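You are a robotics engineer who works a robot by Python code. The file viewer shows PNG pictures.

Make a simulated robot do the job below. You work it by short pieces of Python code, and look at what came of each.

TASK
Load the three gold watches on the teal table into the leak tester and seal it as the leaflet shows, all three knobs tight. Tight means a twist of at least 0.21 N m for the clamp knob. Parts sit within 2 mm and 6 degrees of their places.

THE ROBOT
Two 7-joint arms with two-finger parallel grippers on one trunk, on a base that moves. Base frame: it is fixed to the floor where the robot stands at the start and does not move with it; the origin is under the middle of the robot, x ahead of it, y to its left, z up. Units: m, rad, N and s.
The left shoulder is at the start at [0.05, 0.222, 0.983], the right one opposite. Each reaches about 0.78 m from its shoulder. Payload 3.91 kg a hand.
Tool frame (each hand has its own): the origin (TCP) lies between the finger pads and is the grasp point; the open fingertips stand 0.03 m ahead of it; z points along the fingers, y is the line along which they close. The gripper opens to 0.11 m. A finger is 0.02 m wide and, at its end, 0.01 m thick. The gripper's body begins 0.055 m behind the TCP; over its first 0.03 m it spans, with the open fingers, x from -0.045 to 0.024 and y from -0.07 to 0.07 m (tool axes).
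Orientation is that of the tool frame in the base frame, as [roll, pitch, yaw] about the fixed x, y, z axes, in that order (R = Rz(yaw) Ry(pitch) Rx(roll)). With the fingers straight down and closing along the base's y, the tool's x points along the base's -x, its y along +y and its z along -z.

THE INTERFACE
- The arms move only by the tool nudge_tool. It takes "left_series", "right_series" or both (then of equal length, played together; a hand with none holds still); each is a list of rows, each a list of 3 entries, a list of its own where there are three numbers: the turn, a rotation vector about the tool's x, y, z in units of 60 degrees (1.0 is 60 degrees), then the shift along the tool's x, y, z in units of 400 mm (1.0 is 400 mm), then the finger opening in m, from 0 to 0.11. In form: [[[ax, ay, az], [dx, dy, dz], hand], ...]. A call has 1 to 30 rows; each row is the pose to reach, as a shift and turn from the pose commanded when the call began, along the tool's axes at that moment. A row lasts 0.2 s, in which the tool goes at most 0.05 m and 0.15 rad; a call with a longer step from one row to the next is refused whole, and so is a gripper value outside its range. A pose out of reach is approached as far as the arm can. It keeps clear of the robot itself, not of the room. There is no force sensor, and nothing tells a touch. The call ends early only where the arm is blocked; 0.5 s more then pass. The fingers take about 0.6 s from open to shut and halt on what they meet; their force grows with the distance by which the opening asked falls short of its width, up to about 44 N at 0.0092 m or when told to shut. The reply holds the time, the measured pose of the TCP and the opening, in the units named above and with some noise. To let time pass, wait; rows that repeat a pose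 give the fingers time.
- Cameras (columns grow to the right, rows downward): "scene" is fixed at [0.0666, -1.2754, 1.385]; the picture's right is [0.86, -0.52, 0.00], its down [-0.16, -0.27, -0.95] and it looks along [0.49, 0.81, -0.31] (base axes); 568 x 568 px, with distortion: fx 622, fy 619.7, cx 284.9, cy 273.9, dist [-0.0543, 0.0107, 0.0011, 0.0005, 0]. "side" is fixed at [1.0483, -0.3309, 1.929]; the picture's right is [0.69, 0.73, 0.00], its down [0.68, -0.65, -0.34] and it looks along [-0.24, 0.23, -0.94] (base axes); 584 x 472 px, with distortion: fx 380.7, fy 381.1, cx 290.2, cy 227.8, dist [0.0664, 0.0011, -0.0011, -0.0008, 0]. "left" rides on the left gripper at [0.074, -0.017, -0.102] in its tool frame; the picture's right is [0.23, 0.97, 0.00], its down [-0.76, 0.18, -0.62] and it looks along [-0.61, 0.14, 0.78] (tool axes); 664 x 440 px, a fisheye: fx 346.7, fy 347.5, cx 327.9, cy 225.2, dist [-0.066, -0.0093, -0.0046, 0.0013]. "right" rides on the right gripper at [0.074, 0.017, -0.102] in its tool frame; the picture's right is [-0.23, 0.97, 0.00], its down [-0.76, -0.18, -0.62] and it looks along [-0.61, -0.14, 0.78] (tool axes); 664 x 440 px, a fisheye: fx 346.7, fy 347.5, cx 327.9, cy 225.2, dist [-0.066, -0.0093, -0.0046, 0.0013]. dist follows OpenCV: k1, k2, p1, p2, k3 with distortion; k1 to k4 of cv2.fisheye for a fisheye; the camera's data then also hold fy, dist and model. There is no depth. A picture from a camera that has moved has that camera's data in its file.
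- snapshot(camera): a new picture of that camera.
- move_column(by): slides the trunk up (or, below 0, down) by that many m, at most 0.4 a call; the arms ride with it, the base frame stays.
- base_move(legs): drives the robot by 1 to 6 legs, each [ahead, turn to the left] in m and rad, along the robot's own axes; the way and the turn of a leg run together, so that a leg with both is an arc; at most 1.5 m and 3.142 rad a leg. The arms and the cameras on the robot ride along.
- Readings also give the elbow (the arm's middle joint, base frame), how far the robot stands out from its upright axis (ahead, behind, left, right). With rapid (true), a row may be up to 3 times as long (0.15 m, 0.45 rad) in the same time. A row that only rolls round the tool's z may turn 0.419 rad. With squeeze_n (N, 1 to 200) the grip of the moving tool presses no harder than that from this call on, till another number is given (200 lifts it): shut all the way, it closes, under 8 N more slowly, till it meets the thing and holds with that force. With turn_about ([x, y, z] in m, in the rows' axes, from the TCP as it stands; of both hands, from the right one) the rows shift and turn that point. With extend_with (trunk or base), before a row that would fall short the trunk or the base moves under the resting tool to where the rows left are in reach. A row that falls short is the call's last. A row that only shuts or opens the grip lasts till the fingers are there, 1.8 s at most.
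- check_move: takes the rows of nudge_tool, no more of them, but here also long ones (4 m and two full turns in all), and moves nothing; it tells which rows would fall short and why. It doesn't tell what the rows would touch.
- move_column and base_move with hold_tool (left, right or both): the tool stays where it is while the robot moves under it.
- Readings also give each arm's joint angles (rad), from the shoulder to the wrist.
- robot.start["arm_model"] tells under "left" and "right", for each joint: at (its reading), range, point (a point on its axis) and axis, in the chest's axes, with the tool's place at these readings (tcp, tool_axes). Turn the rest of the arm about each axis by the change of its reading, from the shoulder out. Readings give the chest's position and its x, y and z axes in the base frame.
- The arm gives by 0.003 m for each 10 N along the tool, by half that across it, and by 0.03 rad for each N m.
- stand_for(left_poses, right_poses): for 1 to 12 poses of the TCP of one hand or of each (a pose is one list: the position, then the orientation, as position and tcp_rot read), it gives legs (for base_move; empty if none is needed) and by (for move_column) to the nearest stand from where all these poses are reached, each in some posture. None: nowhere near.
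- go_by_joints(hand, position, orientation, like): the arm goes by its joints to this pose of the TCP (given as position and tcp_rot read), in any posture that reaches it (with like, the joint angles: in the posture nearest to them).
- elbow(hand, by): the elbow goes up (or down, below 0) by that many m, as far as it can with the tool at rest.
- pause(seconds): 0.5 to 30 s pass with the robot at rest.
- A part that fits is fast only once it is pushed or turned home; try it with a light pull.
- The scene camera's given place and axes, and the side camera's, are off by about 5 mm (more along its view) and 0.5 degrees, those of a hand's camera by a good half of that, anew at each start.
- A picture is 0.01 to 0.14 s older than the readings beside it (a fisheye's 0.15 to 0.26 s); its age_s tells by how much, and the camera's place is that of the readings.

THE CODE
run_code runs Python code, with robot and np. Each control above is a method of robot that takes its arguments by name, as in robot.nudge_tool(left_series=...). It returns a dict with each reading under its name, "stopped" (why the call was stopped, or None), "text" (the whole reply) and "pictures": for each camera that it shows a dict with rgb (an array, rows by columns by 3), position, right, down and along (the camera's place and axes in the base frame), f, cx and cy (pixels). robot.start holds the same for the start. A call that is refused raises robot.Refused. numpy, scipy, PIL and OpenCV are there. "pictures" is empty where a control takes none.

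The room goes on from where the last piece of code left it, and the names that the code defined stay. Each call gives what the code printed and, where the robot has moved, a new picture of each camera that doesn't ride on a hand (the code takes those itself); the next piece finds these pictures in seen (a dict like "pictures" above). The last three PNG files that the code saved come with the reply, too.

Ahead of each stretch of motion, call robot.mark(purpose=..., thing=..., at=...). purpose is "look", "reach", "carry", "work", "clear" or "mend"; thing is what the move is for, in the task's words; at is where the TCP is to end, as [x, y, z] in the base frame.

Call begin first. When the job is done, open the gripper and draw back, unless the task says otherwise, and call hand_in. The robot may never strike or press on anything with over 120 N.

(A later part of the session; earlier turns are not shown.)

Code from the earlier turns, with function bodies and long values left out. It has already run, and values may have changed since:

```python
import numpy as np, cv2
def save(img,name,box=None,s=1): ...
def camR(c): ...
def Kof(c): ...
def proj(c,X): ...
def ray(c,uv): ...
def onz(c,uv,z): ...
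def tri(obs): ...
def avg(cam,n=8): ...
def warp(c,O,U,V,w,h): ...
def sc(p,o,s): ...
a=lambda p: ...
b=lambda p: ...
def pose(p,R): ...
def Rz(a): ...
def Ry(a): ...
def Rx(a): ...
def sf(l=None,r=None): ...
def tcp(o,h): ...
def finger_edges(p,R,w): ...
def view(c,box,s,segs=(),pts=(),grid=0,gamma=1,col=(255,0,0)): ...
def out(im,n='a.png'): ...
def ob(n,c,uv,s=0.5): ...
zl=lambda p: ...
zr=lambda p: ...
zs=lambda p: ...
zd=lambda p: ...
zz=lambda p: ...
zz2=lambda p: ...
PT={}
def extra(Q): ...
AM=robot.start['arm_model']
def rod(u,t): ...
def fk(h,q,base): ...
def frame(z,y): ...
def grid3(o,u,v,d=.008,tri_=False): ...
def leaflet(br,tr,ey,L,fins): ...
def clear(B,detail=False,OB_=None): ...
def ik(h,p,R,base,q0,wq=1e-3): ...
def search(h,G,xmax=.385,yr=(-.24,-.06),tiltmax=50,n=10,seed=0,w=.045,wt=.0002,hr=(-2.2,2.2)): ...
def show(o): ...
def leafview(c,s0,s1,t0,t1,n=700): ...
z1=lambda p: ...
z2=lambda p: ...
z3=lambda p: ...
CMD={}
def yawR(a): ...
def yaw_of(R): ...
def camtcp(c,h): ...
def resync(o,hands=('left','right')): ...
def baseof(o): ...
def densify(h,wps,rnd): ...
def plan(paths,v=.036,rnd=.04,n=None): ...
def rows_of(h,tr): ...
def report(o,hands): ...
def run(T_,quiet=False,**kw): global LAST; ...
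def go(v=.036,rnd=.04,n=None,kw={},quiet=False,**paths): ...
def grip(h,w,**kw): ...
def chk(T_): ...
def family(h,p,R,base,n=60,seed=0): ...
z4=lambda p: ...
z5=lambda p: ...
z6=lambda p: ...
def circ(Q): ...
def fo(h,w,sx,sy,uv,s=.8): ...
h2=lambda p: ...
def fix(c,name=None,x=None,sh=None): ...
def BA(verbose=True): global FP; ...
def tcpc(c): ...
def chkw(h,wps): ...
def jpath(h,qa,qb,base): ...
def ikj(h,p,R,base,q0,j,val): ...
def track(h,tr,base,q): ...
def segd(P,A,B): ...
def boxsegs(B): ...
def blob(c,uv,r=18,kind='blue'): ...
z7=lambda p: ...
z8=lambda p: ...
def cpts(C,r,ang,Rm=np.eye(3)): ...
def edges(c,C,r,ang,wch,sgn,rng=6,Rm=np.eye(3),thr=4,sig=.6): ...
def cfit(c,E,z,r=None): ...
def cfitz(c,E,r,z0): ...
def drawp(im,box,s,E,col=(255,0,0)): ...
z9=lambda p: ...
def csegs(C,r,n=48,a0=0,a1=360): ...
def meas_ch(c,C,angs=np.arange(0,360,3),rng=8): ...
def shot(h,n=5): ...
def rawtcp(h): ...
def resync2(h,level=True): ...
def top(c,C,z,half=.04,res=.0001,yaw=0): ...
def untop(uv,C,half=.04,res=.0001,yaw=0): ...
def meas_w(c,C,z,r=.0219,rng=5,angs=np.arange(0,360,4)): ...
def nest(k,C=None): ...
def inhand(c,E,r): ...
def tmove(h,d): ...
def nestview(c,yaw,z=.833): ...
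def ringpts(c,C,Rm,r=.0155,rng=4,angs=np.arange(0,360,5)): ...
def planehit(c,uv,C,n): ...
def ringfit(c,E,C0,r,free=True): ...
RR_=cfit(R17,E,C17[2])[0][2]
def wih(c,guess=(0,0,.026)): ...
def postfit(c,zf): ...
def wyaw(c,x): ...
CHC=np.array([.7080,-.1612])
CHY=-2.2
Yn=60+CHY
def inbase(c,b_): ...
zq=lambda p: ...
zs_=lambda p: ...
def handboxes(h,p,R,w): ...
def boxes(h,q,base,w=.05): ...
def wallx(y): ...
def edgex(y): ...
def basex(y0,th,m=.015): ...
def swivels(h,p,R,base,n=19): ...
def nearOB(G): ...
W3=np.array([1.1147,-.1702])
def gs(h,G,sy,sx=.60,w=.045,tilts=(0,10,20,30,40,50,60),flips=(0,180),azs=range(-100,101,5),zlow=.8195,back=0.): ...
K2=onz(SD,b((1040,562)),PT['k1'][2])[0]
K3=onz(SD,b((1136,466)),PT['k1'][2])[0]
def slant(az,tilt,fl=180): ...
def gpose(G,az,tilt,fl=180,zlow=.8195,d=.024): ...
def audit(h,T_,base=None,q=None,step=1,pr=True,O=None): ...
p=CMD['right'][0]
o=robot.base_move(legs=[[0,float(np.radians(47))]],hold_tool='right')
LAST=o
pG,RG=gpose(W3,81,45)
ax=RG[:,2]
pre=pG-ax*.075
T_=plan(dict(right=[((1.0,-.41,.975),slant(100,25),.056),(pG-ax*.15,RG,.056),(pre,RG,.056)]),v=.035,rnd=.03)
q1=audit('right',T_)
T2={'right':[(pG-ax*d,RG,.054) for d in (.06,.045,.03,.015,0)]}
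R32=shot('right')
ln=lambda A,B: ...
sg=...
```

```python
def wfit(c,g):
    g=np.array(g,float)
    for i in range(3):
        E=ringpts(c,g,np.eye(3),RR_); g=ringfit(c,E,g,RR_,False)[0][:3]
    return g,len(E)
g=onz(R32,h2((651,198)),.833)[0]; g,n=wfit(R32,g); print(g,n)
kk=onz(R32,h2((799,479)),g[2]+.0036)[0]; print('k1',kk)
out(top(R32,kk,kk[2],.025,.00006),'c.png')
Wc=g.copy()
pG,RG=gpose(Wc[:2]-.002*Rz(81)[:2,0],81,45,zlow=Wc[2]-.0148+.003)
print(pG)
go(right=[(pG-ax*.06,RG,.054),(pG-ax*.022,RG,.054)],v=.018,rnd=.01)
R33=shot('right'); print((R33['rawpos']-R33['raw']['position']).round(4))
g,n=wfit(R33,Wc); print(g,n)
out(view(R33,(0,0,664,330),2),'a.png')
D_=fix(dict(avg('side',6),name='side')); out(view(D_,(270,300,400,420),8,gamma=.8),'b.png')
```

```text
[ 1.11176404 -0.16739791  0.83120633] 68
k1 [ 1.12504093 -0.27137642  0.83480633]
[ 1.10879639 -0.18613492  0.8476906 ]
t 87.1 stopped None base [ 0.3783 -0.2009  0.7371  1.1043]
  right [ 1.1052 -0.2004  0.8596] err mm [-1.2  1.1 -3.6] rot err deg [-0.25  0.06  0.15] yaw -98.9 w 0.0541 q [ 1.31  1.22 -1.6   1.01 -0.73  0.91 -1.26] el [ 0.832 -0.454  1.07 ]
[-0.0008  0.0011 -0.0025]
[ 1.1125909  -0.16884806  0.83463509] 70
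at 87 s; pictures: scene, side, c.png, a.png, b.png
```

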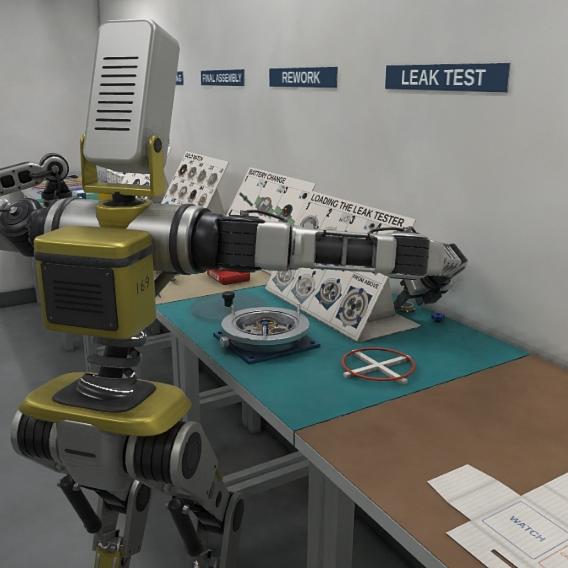

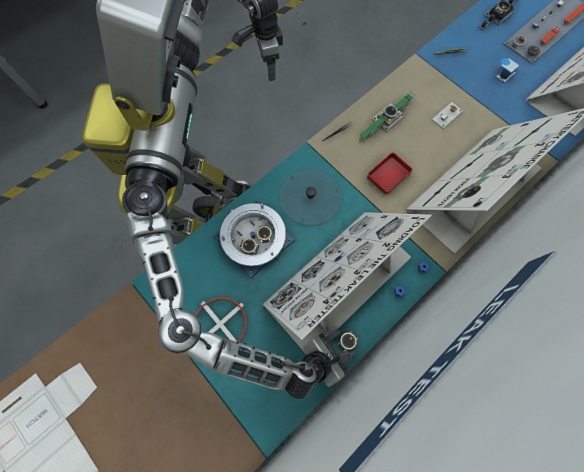

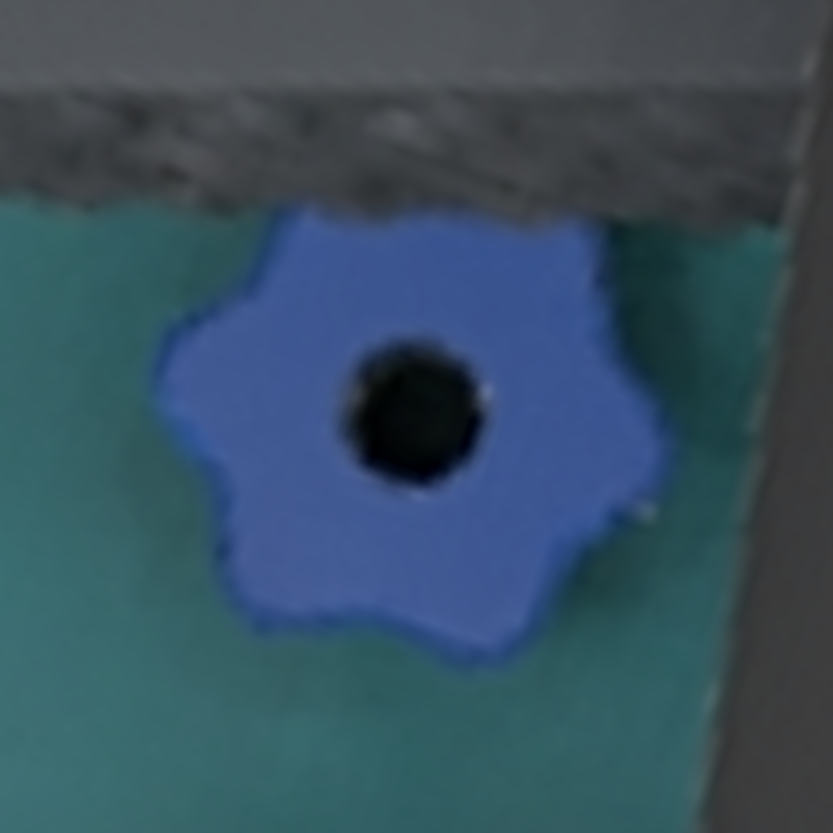

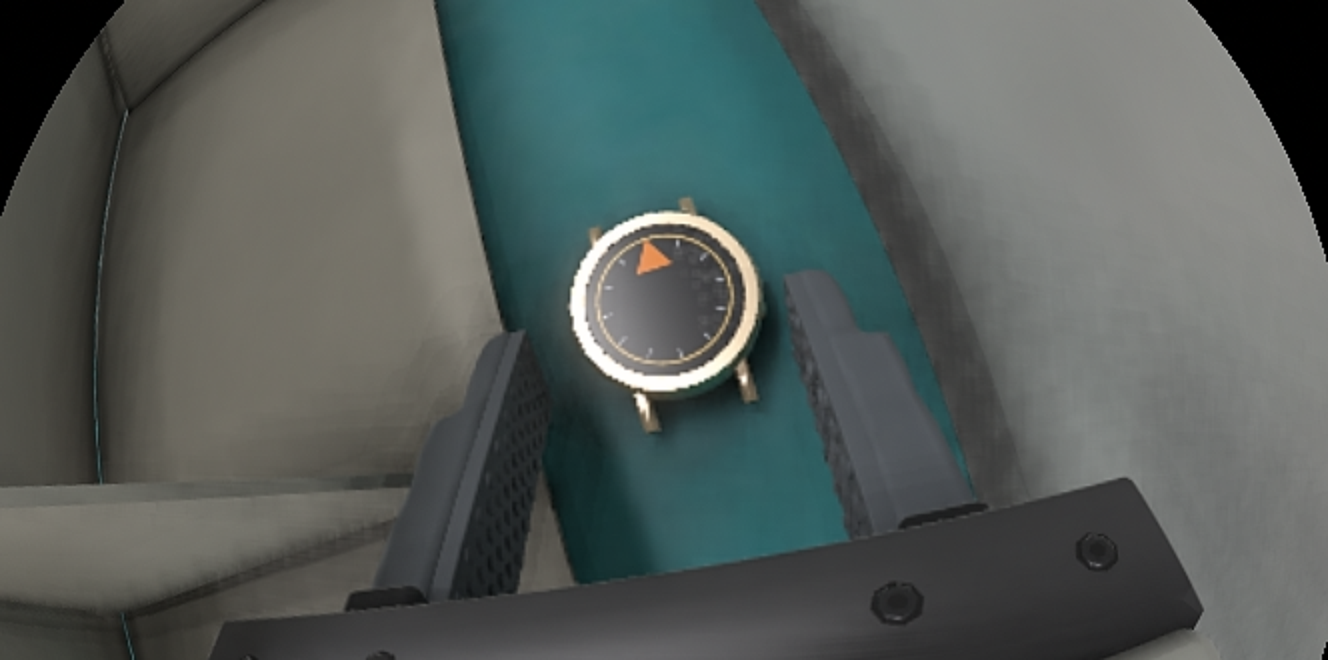

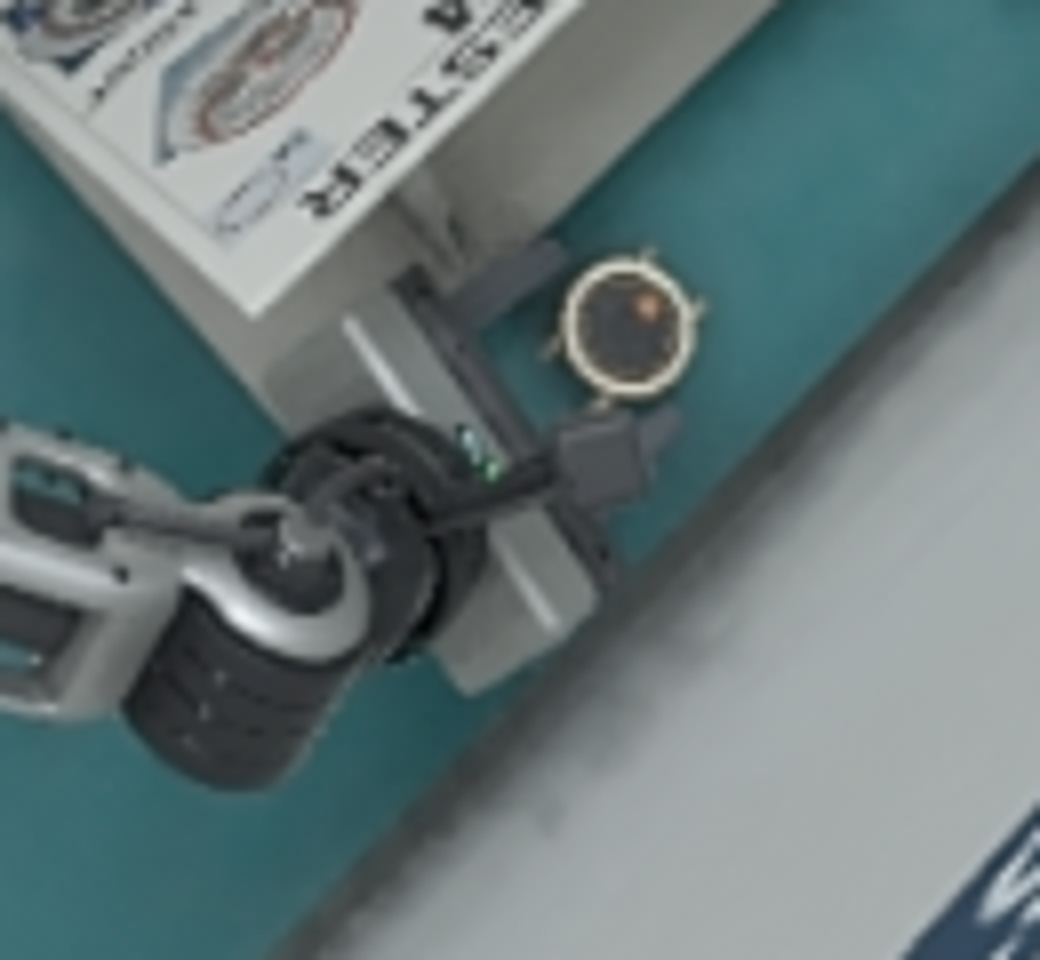

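```python
Wc=g.copy()
pG,RG=gpose(Wc[:2]-.002*Rz(81)[:2,0],81,45,zlow=Wc[2]-.015+.003); print(pG)
go(right=[(pG-ax*.012,RG,.052),(pG,RG,.052)],v=.009,rnd=.003)
grip('right',0.0,squeeze_n=20)
R34=shot('right'); g,n=wfit(R34,Wc); print(g,n,RG.T@(g-pG))
q=np.array(LAST['right_joint angles']); c=clear(boxes('right',q,baseof(LAST),.044)).reshape(-1,3); print(c[:,:2].min(1).round(4))
out(view(R34,(130,40,530,300),3),'a.png')
```

```text
[ 1.10962325 -0.18758507  0.85091936]
t 88.5 stopped None base [ 0.3783 -0.2009  0.7372  1.1043]
  right [ 1.1092 -0.1892  0.8483] err mm [-0.4 -1.6 -2.6] rot err deg [-0.36  0.08  0.15] yaw -98.9 w 0.0519 q [ 1.29  1.17 -1.59  0.96 -0.72  0.89 -1.28] el [ 0.837 -0.441  1.066]
t 89.3 stopped None base [ 0.3783 -0.2009  0.7371  1.1043]
  right [ 1.1093 -0.1892  0.8482] err mm [-0.3 -1.6 -2.7] rot err deg [-0.36  0.08  0.15] yaw -98.9 w 0.0434 q [ 1.29  1.17 -1.59  0.96 -0.72  0.89 -1.28] el [ 0.837 -0.441  1.066]
[ 1.11234056 -0.16826488  0.83529185] 70 [ 0.0027435  -0.00033849  0.02484414]
[0.1747 0.1258 0.0466 0.0549 0.0484 0.0079 0.0362 0.0389 0.0505 0.0155
 0.0069 0.0345 0.0384]
at 89 s; pictures: scene, side, a.png
```

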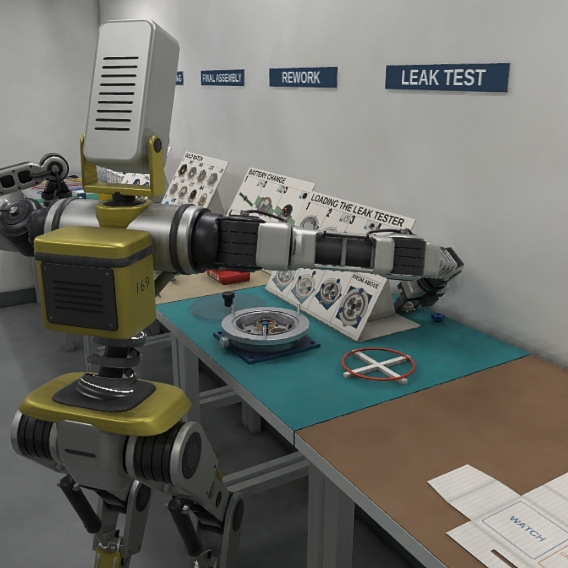

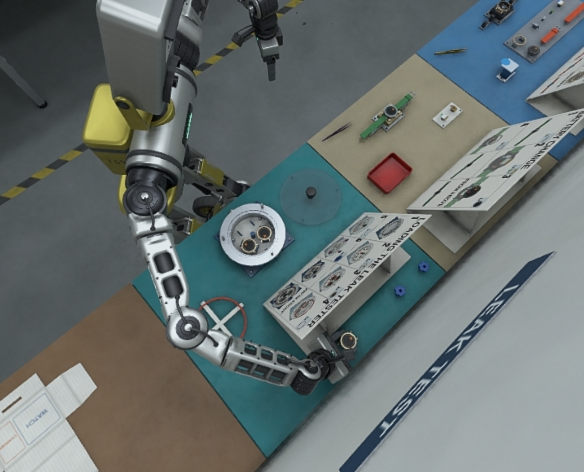

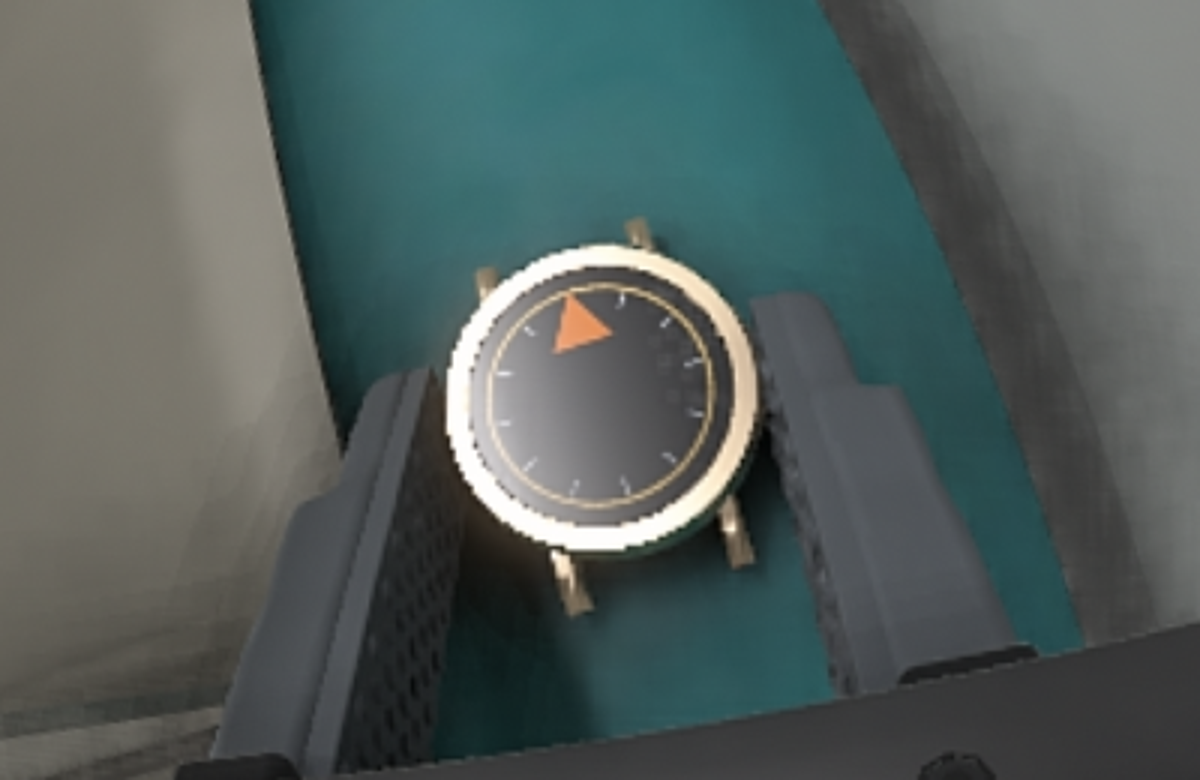

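```python
WT=RG.T@(g-pG)
SPOT=np.array([.975,-.40]); ps=np.r_[SPOT,0]-RG@WT; ps[2]=.8495
T_=plan(dict(right=[(pG+[0,-.003,.012],RG),(pG-ax*.11+[0,0,.01],RG),((1.07,-.36,.925),RG),((ps[0]+.01,ps[1],.90),RG),(ps+[0,0,.012],RG)]),v=.03,rnd=.012); chk(T_)
audit('right',T_,step=2)
robot.mark(purpose='carry',thing='gold watch',at=[float(v) for v in ps])
run(T_)
R35=shot('right'); g2,n=wfit(R35,CMD['right'][0]+RG@WT); print(g2,n,RG.T@(g2-CMD['right'][0]),(R35['rawpos']-R35['raw']['position']).round(4))
out(view(R35,(0,0,664,330),2),'a.png')
```

```text
every row is in reach
0 [ 1.109 -0.191  0.861] (np.float64(0.0103), 'body', 'leaf') q [ 1.31  1.19 -1.59  0.99 -0.74  0.9  -1.26] e 0.0000
2 [ 1.104 -0.225  0.898] (np.float64(0.0174), 'body', 'wall') q [ 1.38  1.3  -1.58  1.07 -0.78  0.98 -1.21] e 0.0000
4 [ 1.097 -0.263  0.936] (np.float64(0.0233), 'body', 'wall') q [ 1.46  1.41 -1.55  1.12 -0.83  1.09 -1.18] e 0.0000
6 [ 1.083 -0.316  0.931] (np.float64(0.0372), 'body', 'wall') q [ 1.43  1.53 -1.56  1.16 -0.77  1.12 -1.28] e 0.0000
8 [ 1.063 -0.365  0.923] (np.float64(0.0565), 'body', 'wall') q [ 1.41  1.65 -1.6   1.19 -0.71  1.15 -1.38] e 0.0000
10 [ 1.018 -0.395  0.91 ] (np.float64(0.101), 'body', 'wall') q [ 1.4   1.82 -1.66  1.37 -0.67  1.09 -1.44] e 0.0000
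12 [ 0.979 -0.419  0.888] (np.float64(0.0807), 'bump', 'table') q [ 1.4   1.94 -1.76  1.49 -0.63  1.04 -1.53] e 0.0000
14 [ 0.972 -0.419  0.862] (np.float64(0.0537), 'bump', 'table') q [ 1.42  1.93 -1.86  1.49 -0.59  0.98 -1.6 ] e 0.0000
worst (np.float64(0.0103), 'body', 'leaf', 0)
t 92.7 stopped None base [ 0.3781 -0.2004  0.7371  1.101 ]
  right [ 0.9716 -0.4186  0.8608] err mm [-0.7  0.7 -0.7] rot err deg [-0.3   0.11  0.2 ] yaw -98.9 w 0.0436 q [ 1.4   1.93 -1.84  1.49 -0.59  0.99 -1.6 ] el [ 0.69  -0.598  1.11 ]
[ 0.97499248 -0.40001897  0.84577862] 64 [ 0.00266304 -0.00034295  0.02489643] [-0.      0.0009 -0.0012]
at 93 s; pictures: scene, side, a.png
```

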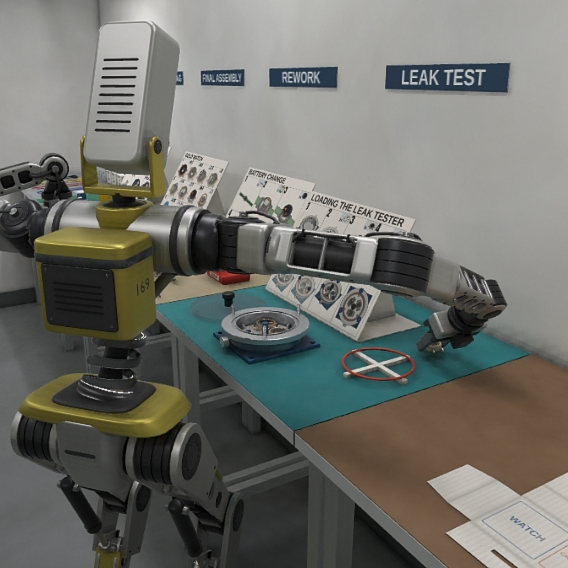

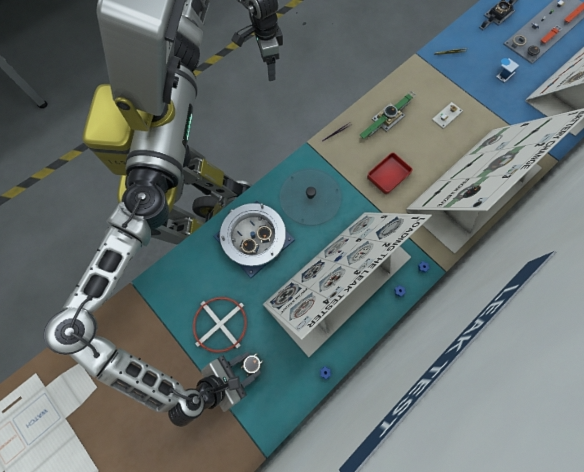

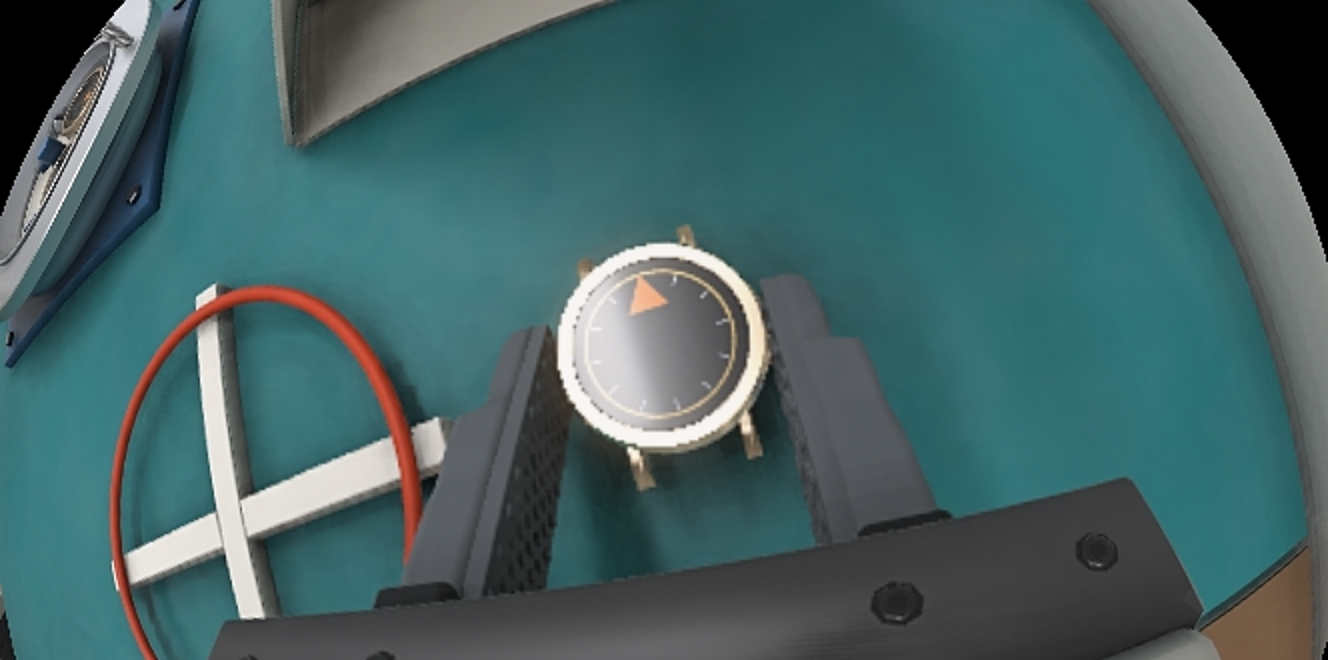

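```python
ps[2]=.8487
go(right=[(ps,RG)],n=3)
robot.mark(purpose='reach',thing='gold watch',at=[.977,-.40,.858])
grip('right',.058,quiet=True)
Yw=-181.3
T_=plan(dict(right=[(ps+[0,-.003,.035],RG,.058),((.975,-.404,.895),slant(40,22),.058),((.977,-.40,.89),yawR(Yw),.058),((.977,-.40,.872),yawR(Yw),.058)]),v=.043,rnd=.012); chk(T_)
audit('right',T_,step=3)
run(T_)
R36=shot('right'); x1,x2=wih(R36,(-.002,0,.040)); x1,x2=wih(R36,x2[:3]); x1,x2=wih(R36,x2[:3]); a1=wyaw(R36,x2)
out(view(R36,(0,0,664,330),2),'a.png')
```

```text
t 93.7 stopped None base [ 0.3778 -0.2004  0.7371  1.101 ]
  right [ 0.9724 -0.4195  0.8481] err mm [ 0.1 -0.2 -0.6] rot err deg [-0.3   0.07  0.27] yaw -98.8 w 0.0436 q [ 1.4   1.92 -1.88  1.47 -0.56  0.97 -1.64] el [ 0.698 -0.6    1.109]
every row is in reach
0 [ 0.972 -0.421  0.865] (np.float64(0.0576), 'bump', 'table') q [ 1.39  1.94 -1.82  1.49 -0.59  1.   -1.59] e 0.0000
3 [ 0.973 -0.416  0.888] (np.float64(0.0895), 'tip', 'table') q [ 1.2   2.02 -1.59  1.69 -0.83  0.84 -1.09] e 0.0000
6 [ 0.975 -0.407  0.893] (np.float64(0.0915), 'body', 'leaf') q [ 0.93  2.03 -1.33  1.85 -1.2   0.74 -0.37] e 0.0000
9 [ 0.976 -0.403  0.894] (np.float64(0.0664), 'body', 'leaf') q [ 0.79  1.96 -1.14  1.86 -1.4   0.93  0.19] e 0.0000
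12 [ 0.977 -0.401  0.891] (np.float64(0.0603), 'body', 'leaf') q [ 0.73  1.85 -1.    1.76 -1.44  1.2   0.55] e 0.0000
15 [ 0.977 -0.4    0.872] (np.float64(0.0578), 'body', 'leaf') q [ 0.69  1.76 -0.97  1.68 -1.45  1.29  0.71] e 0.0000
worst (np.float64(0.0576), 'bump', 'table', 0)
t 98.0 stopped None base [ 0.3771 -0.199   0.7371  1.1057]
  right [ 0.9768 -0.4009  0.8713] err mm [-0.2 -0.9 -0.7] rot err deg [-0.49 -0.1   0.27] yaw 179.0 w 0.0573 q [ 0.66  1.76 -0.96  1.68 -1.45  1.27  0.71] el [ 0.755 -0.56   1.148]
in hand 70 [-2.   0.1 38.3] [ 0.5 -0.1] 0.042 level fit [-1.9  0.1 38.2]
in hand 70 [-2.   0.1 38.3] [ 0.5 -0.1] 0.037 level fit [-1.9  0.1 38.2]
in hand 70 [-2.   0.1 38.3] [ 0.5 -0.1] 0.045 level fit [-1.9  0.1 38.2]
mark dir from tool +y: 179.6, ticks 178.6
at 98 s; pictures: scene, side, a.png
```

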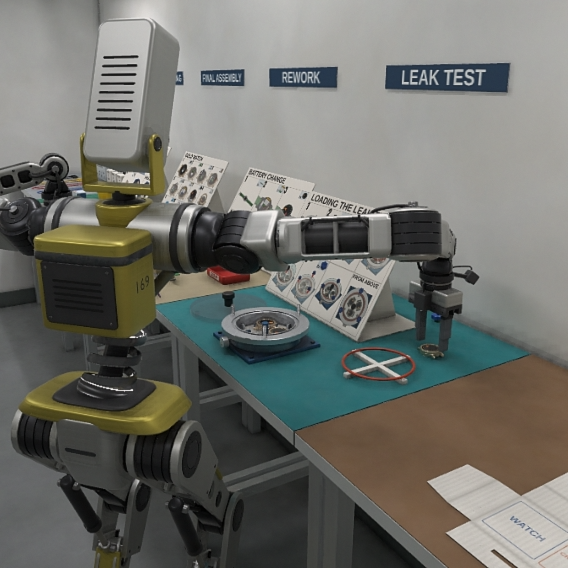

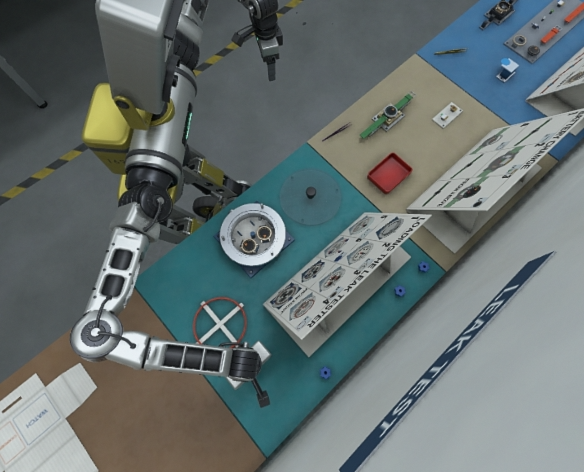

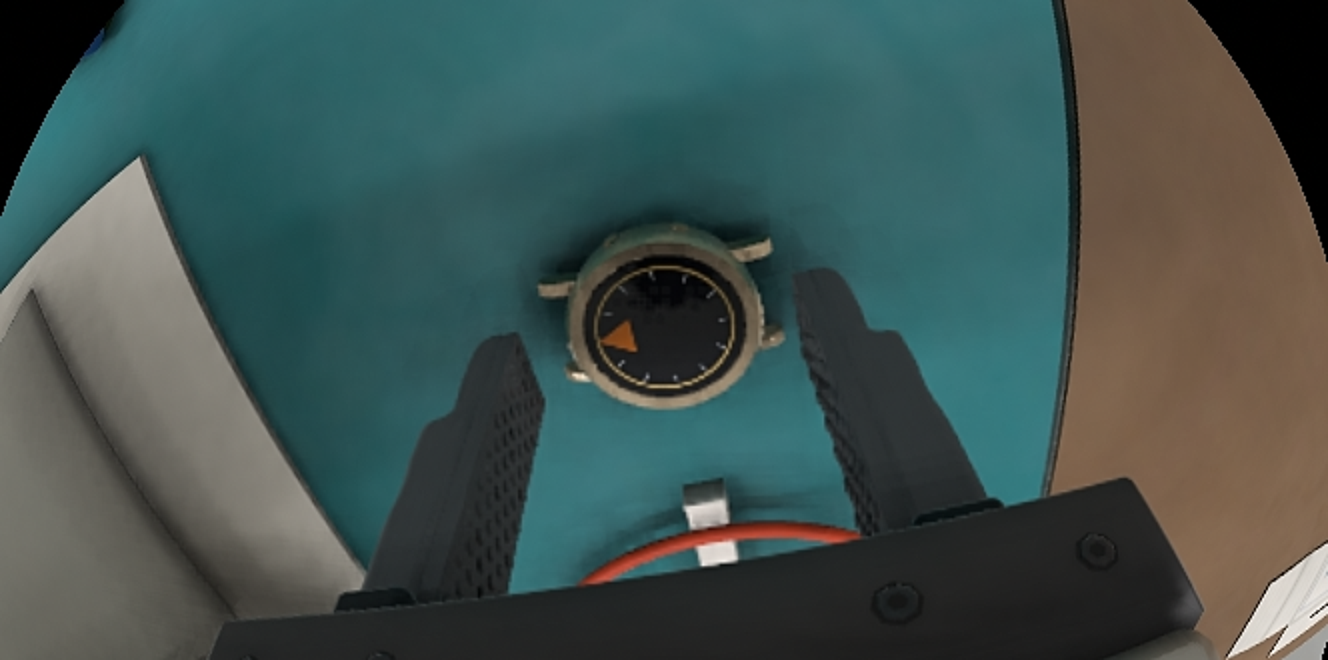

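```python
Yw2=Yw-1.2
cw=tmove('right',x2[:3]); pn=cw-yawR(Yw2)@[-.0022,0,.0258]
go(right=[(pn+[0,0,.007],yawR(Yw2),.056),(pn,yawR(Yw2),.054)],n=4,rnd=.002)
grip('right',0.0,squeeze_n=20)
R37=shot('right'); x1,x2=wih(R37,(-.0022,0,.0258)); x1,x2=wih(R37,x2[:3]); a1=wyaw(R37,x2)
WH=x1[:3].copy(); Yn=180+CHY-(a1-180 if a1>0 else a1+180)-360; print(Yn)
N=nest(180,CHC+[.0008,.001]); pN=np.r_[N,0]-yawR(Yn)@WH
Ta=plan(dict(right=[(pn+[-.003,0,.06],yawR(Yw2),.044),((.93,-.40,.95),yawR(Yn),.044)]),v=.03,rnd=.02)
q=audit('right',Ta,step=5); b_=baseof(LAST)
for th in np.linspace(b_[2],np.radians(10),8):
    b_[2]=th; q,e=ik('right',Ta['right'][-1][0],Ta['right'][-1][1],b_,q,2e-3)
print(q.round(2),e,fk('right',q,b_)[2][3])
c_=CMD['right']; CMD['right']=Ta['right'][-1][:2]
Tb=plan(dict(right=[((.80,-.30,.955),yawR(Yn),.044),((pN[0]+.01,pN[1]-.01,.955),yawR(Yn)),((*pN[:2],.94),yawR(Yn)),((*pN[:2],.886),yawR(Yn))]),v=.033,rnd=.02); CMD['right']=c_
audit('right',Tb,b_,q,step=2)
```

```text
t 99.6 stopped None base [ 0.3771 -0.199   0.7371  1.1056]
  right [ 0.977  -0.4013  0.8596] err mm [-0.3 -1.2 -0. ] rot err deg [-0.38 -0.04  0.09] yaw 177.6 w 0.0544 q [ 0.64  1.74 -0.97  1.67 -1.46  1.24  0.74] el [ 0.756 -0.555  1.139]
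t 100.6 stopped None base [ 0.3771 -0.199   0.7371  1.1056]
  right [ 0.9769 -0.4012  0.8599] err mm [-0.4 -1.1  0.3] rot err deg [-0.38 -0.04  0.09] yaw 177.6 w 0.0439 q [ 0.64  1.74 -0.97  1.67 -1.46  1.24  0.74] el [ 0.752 -0.56   1.142]
in hand 70 [-2.8 -0.3 25.9] [-0.3 -0.3] 0.037 level fit [-2.7 -0.2 25.7]
in hand 71 [-2.9 -0.3 25.9] [-0.3 -0.4] 0.036 level fit [-2.8 -0.3 25.8]
mark dir from tool +y: -179.7, ticks -180.2
-181.98956644219479
0 [ 0.977 -0.4    0.87 ] (np.float64(0.0574), 'body', 'leaf') q [ 0.65  1.76 -0.96  1.68 -1.45  1.27  0.73] e 0.0000
5 [ 0.93 -0.4   0.95] (np.float64(0.0635), 'body', 'leaf') q [ 0.75  1.97 -0.9   1.89 -1.33  1.39  0.78] e 0.0000
worst (np.float64(0.0574), 'body', 'leaf', 0)
[ 1.22  0.76 -0.9   1.44 -1.9   1.95  0.74] 6.401569026489562e-06 [ 0.71267889 -0.56166722  1.03978126]
0 [ 0.92  -0.392  0.95 ] (np.float64(0.0605), 'body', 'leaf') q [ 1.21  0.76 -0.89  1.49 -1.88  1.96  0.79] e 0.0000
2 [ 0.876 -0.358  0.952] (np.float64(0.0731), 'body', 'leaf') q [ 1.16  0.76 -0.87  1.71 -1.83  2.    0.99] e 0.0000
4 [ 0.826 -0.32   0.954] (np.float64(0.0871), 'tip', 'leaf') q [ 1.17  0.74 -0.93  1.9  -1.75  2.    1.23] e 0.0000
6 [ 0.781 -0.278  0.955] (np.float64(0.118), 'cam', 'leaf') q [ 1.2   0.66 -1.    2.02 -1.69  2.    1.46] e 0.0000
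8 [ 0.74  -0.231  0.955] (np.float64(0.1519), 'cam', 'leaf') q [ 1.24  0.52 -1.07  2.08 -1.67  2.    1.68] e 0.0000
10 [ 0.7   -0.184  0.955] (np.float64(0.158), 'tip', 'table') q [ 1.27  0.34 -1.13  2.09 -1.67  2.    1.88] e 0.0000
12 [ 0.677 -0.159  0.917] (np.float64(0.1202), 'tip', 'table') q [ 1.2   0.27 -1.24  2.09 -1.78  1.94  1.93] e 0.0000
14 [ 0.677 -0.159  0.886] (np.float64(0.089), 'tip', 'table') q [ 1.15  0.29 -1.3   2.09 -1.86  1.88  1.9 ] e 0.0000
worst (np.float64(0.0605), 'body', 'leaf', 0)
at 101 s; pictures: scene, side
```

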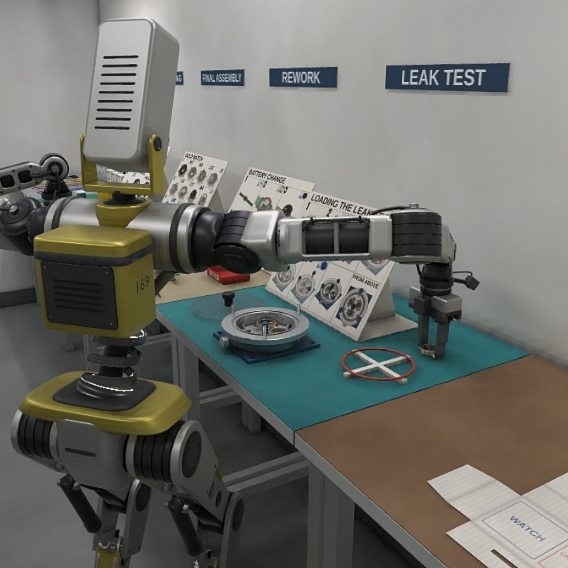

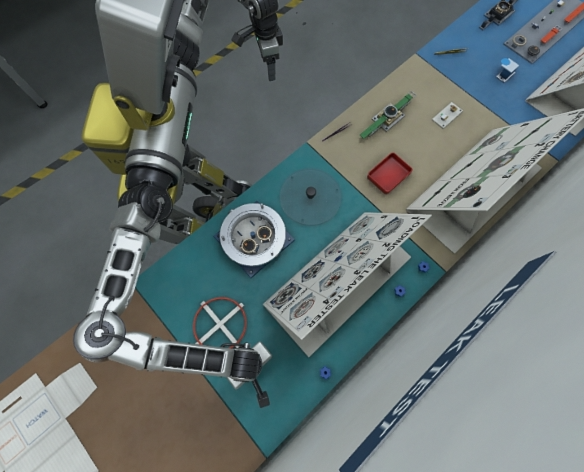

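```python
robot.mark(purpose='carry',thing='gold watch',at=[float(pN[0]),float(pN[1]),.875])
o=robot.move_column(by=.095); LAST=o; print(o['stopped'],o['right_position'],o['chest position'])
o=robot.base_move(legs=[[0,float(np.radians(-31))]],hold_tool='right'); LAST=o; print(o['stopped'],o['text'])
resync2('right'); resync2('left')
R38=shot('right'); x1,x2=wih(R38,WH); wyaw(R38,x2)
Tb=plan(dict(right=[((.82,-.32,.958),yawR(Yn)),((pN[0]+.01,pN[1]-.01,.958),yawR(Yn)),((*pN[:2],.94),yawR(Yn)),((*pN[:2],.89),yawR(Yn))]),v=.034,rnd=.02); chk(Tb)
audit('right',Tb,step=2)
```

```text
None [0.9775, -0.4011, 0.9529] [0.3783, -0.2004, 1.1992]
None t: 107.5
left_position: [0.5834, 0.1661, 1.0931]
left_tcp_rot: [-3.141, -0.003, -2.597]
left_gripper_width: 0.0803
left_joint angles: [2.302, 1.513, -1.953, 2.361, -1.288, 1.785, -1.93]
left_elbow: [0.3538, 0.3228, 1.2161]
right_position: [0.9787, -0.3948, 0.9528]
right_tcp_rot: [3.137, -0.002, -0.038]
right_gripper_width: 0.0439
right_joint angles: [1.147, 0.684, -0.983, 1.175, -1.998, 1.717, 0.606]
right_elbow: [0.7273, -0.5339, 1.1102]
trunk travel left (down, up): [-0.441, 0.041]
robot x, y, heading: [0.3779, -0.2002, 0.207]
stands out: [0.643, 0.293, 0.582, 0.468]
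chest position: [0.3782, -0.2005, 1.1991]
chest axes: [[0.9789, 0.2043, 0.0], [-0.2043, 0.9789, -0.0001], [0.0, 0.0, 1.0]]
right [ 0.9787 -0.3948  0.9528] [ 0.9789 -0.3949  0.9536] [ 0.9793 -0.3955  0.9535] 177.8227603785029 177.87036857046513
left [0.5834 0.1661 1.0931] [0.5843 0.1671 1.0953] [0.5842 0.1653 1.0939] 31.20286060452522 31.23596035078504
in hand 70 [-2.9 -0.3 26. ] [-0.4 -0.4] 0.026 level fit [-2.7 -0.3 25.7]
mark dir from tool +y: -179.8, ticks -180.2
every row is in reach
0 [ 0.967 -0.389  0.954] (np.float64(0.0483), 'body', 'leaf') q [ 1.12  0.71 -0.98  1.25 -1.99  1.73  0.65] e 0.0000
2 [ 0.916 -0.365  0.955] (np.float64(0.0449), 'body', 'leaf') q [ 1.04  0.78 -0.96  1.54 -1.95  1.77  0.85] e 0.0000
4 [ 0.859 -0.338  0.957] (np.float64(0.0784), 'tip', 'leaf') q [ 0.98  0.81 -0.96  1.8  -1.93  1.8   1.06] e 0.0000
6 [ 0.806 -0.305  0.958] (np.float64(0.1056), 'cam', 'leaf') q [ 0.94  0.78 -0.98  1.99 -1.93  1.85  1.27] e 0.0000
8 [ 0.765 -0.257  0.958] (np.float64(0.1319), 'cam', 'leaf') q [ 0.94  0.64 -1.03  2.07 -1.96  1.91  1.47] e 0.0000
10 [ 0.723 -0.21   0.958] (np.float64(0.161), 'tip', 'table') q [ 0.94  0.48 -1.09  2.11 -2.    1.96  1.66] e 0.0000
12 [ 0.683 -0.165  0.95 ] (np.float64(0.1532), 'tip', 'table') q [ 0.93  0.31 -1.18  2.1  -2.06  1.99  1.8 ] e 0.0000
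14 [ 0.677 -0.159  0.901] (np.float64(0.1035), 'tip', 'table') q [ 0.85  0.32 -1.28  2.04 -2.18  1.88  1.76] e 0.0000
15 [ 0.677 -0.159  0.89 ] (np.float64(0.093), 'tip', 'table') q [ 0.84  0.33 -1.29  2.03 -2.2   1.85  1.75] e 0.0000
worst (np.float64(0.0398), 'body', 'leaf', 1)
at 108 s; pictures: scene, side
```

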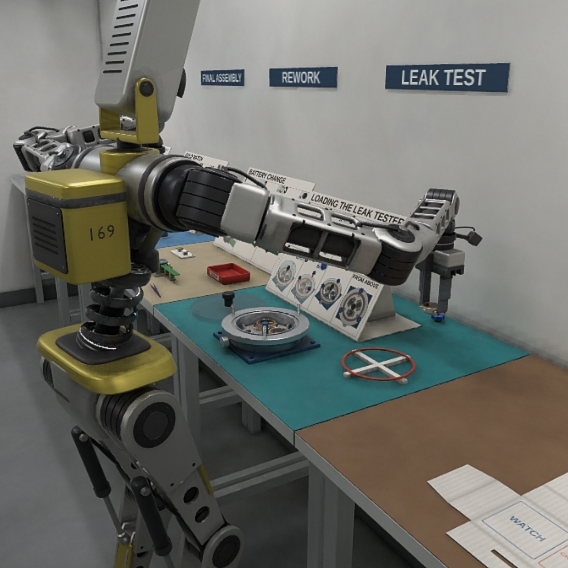

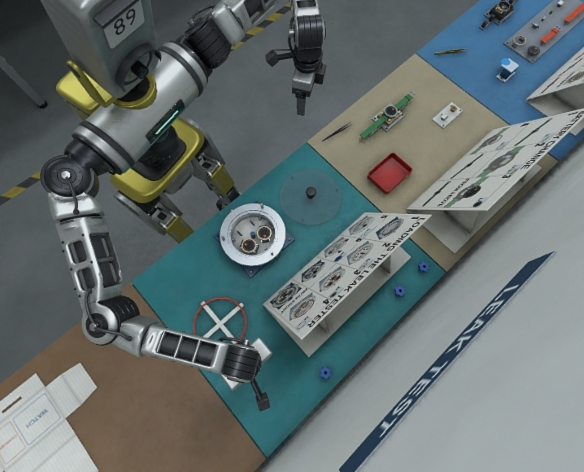

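```python
go(right=[((.82,-.33,.958),yawR(Yn)),((pN[0]+.01,pN[1]-.01,.958),yawR(Yn)),((*pN[:2],.94),yawR(Yn)),((*pN[:2],.908),yawR(Yn))],v=.034,rnd=.02)
R39=shot('right'); x1,x2=wih(R39,WH); wyaw(R39,x2)
x,EF=meas_ch(R39,CHC,rng=10); print('flange',x)
out(nestview(R39,Yn,.8343+x[0][2]-.864),'b.png')
```

```text
t 110.9 stopped None base [ 0.3782 -0.2005  0.2058  1.199 ]
  right [ 0.6794 -0.1592  0.9064] err mm [ 1.9  0.1 -1.6] rot err deg [-0.27 -0.1  -0.19] yaw 177.8 w 0.0439 q [ 1.16  0.36 -1.55  2.05 -1.97  1.64  1.91] el [ 0.746 -0.44   1.087]
in hand 69 [-2.9 -0.3 26. ] [-0.4 -0.5] 0.032 level fit [-2.7 -0.2 25.7]
mark dir from tool +y: 179.9, ticks 180.0
flange (array([ 0.70773051, -0.15859581,  0.86486982]), np.float64(0.13), 66)
at 111 s; pictures: scene, side, b.png
```

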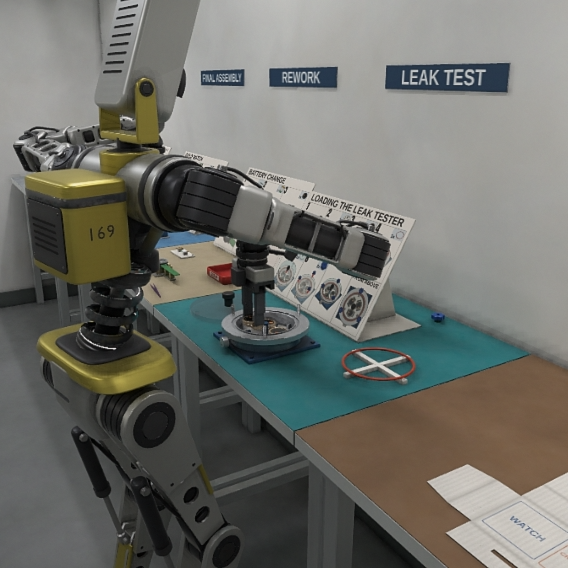

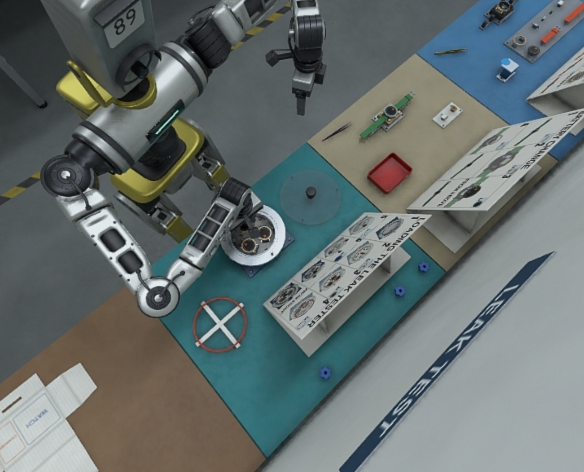

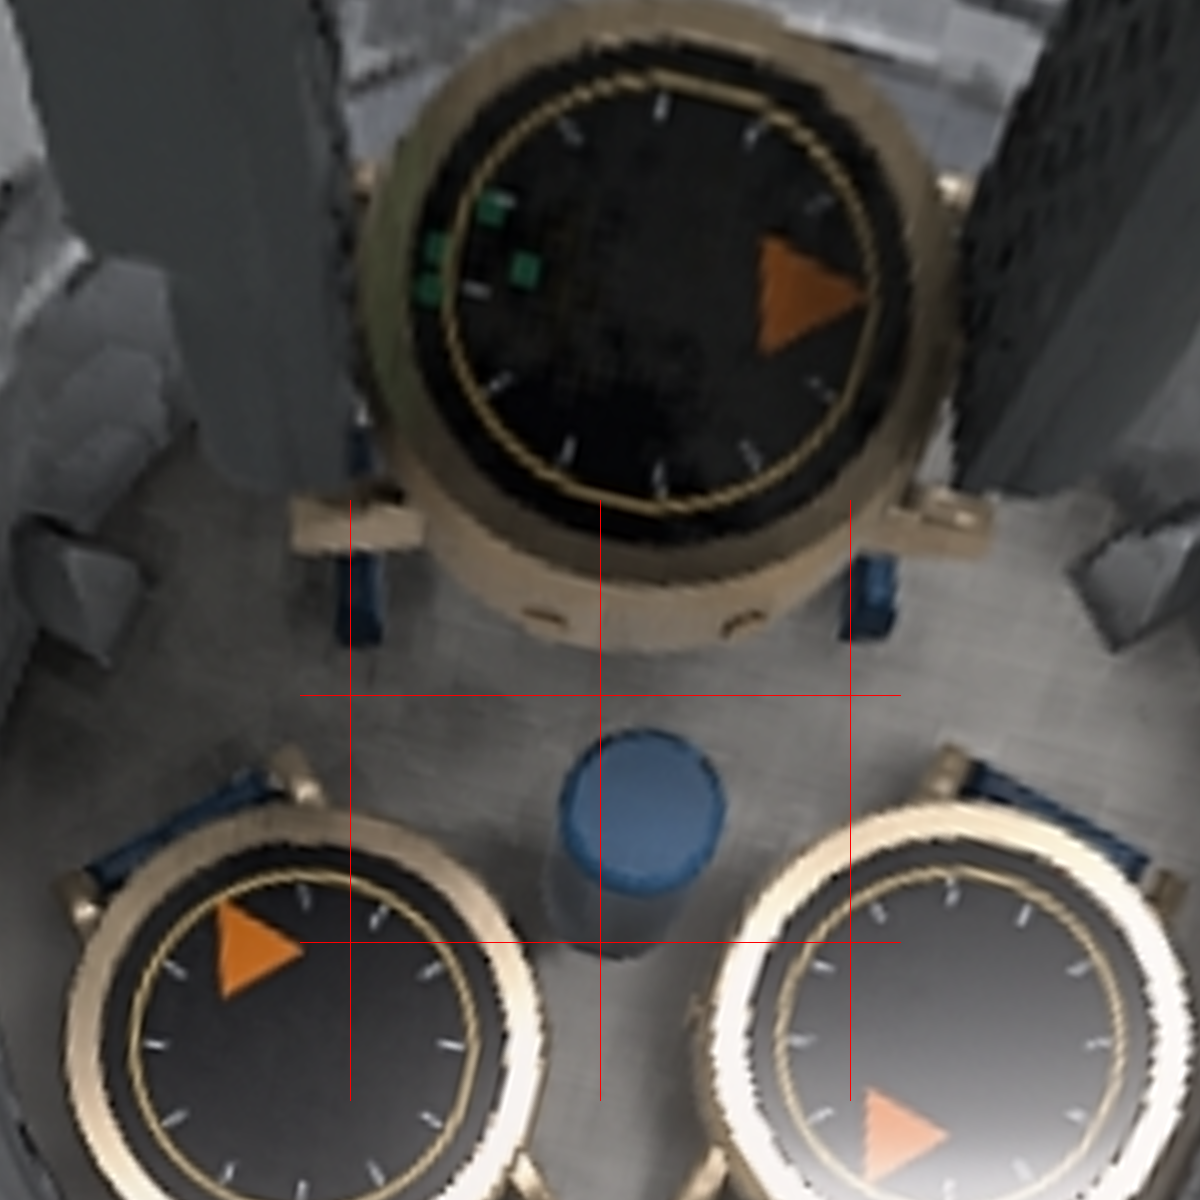

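```python
cw=tmove('right',WH+[-.0022,-.0009,0]); Yn+=1.1
pn=cw-yawR(Yn)@WH
go(right=[(pn+[0,0,-.005],yawR(Yn)),((pn[0],pn[1],.885),yawR(Yn))],n=4,rnd=.002)
R40=shot('right'); x1,x2=wih(R40,WH)
x,EF=meas_ch(R40,CHC,rng=10); print('flange',x)
out(nestview(R40,Yn,.8343+x[0][2]-.864),'b.png')
```

```text
t 112.0 stopped None base [ 0.3782 -0.2005  0.2058  1.199 ]
  right [ 0.676  -0.1589  0.8817] err mm [ 0.7 -0.7 -3.3] rot err deg [-0.32  0.01 -0.37] yaw 178.7 w 0.0439 q [ 1.12  0.36 -1.59  2.02 -2.02  1.6   1.88] el [ 0.741 -0.439  1.076]
in hand 70 [-2.8 -0.3 25.8] [-0.2 -0.4] 0.034 level fit [-2.7 -0.2 25.6]
flange (array([ 0.70885035, -0.15825072,  0.86451536]), np.float64(0.09), 65)
at 112 s; pictures: scene, side, b.png
```

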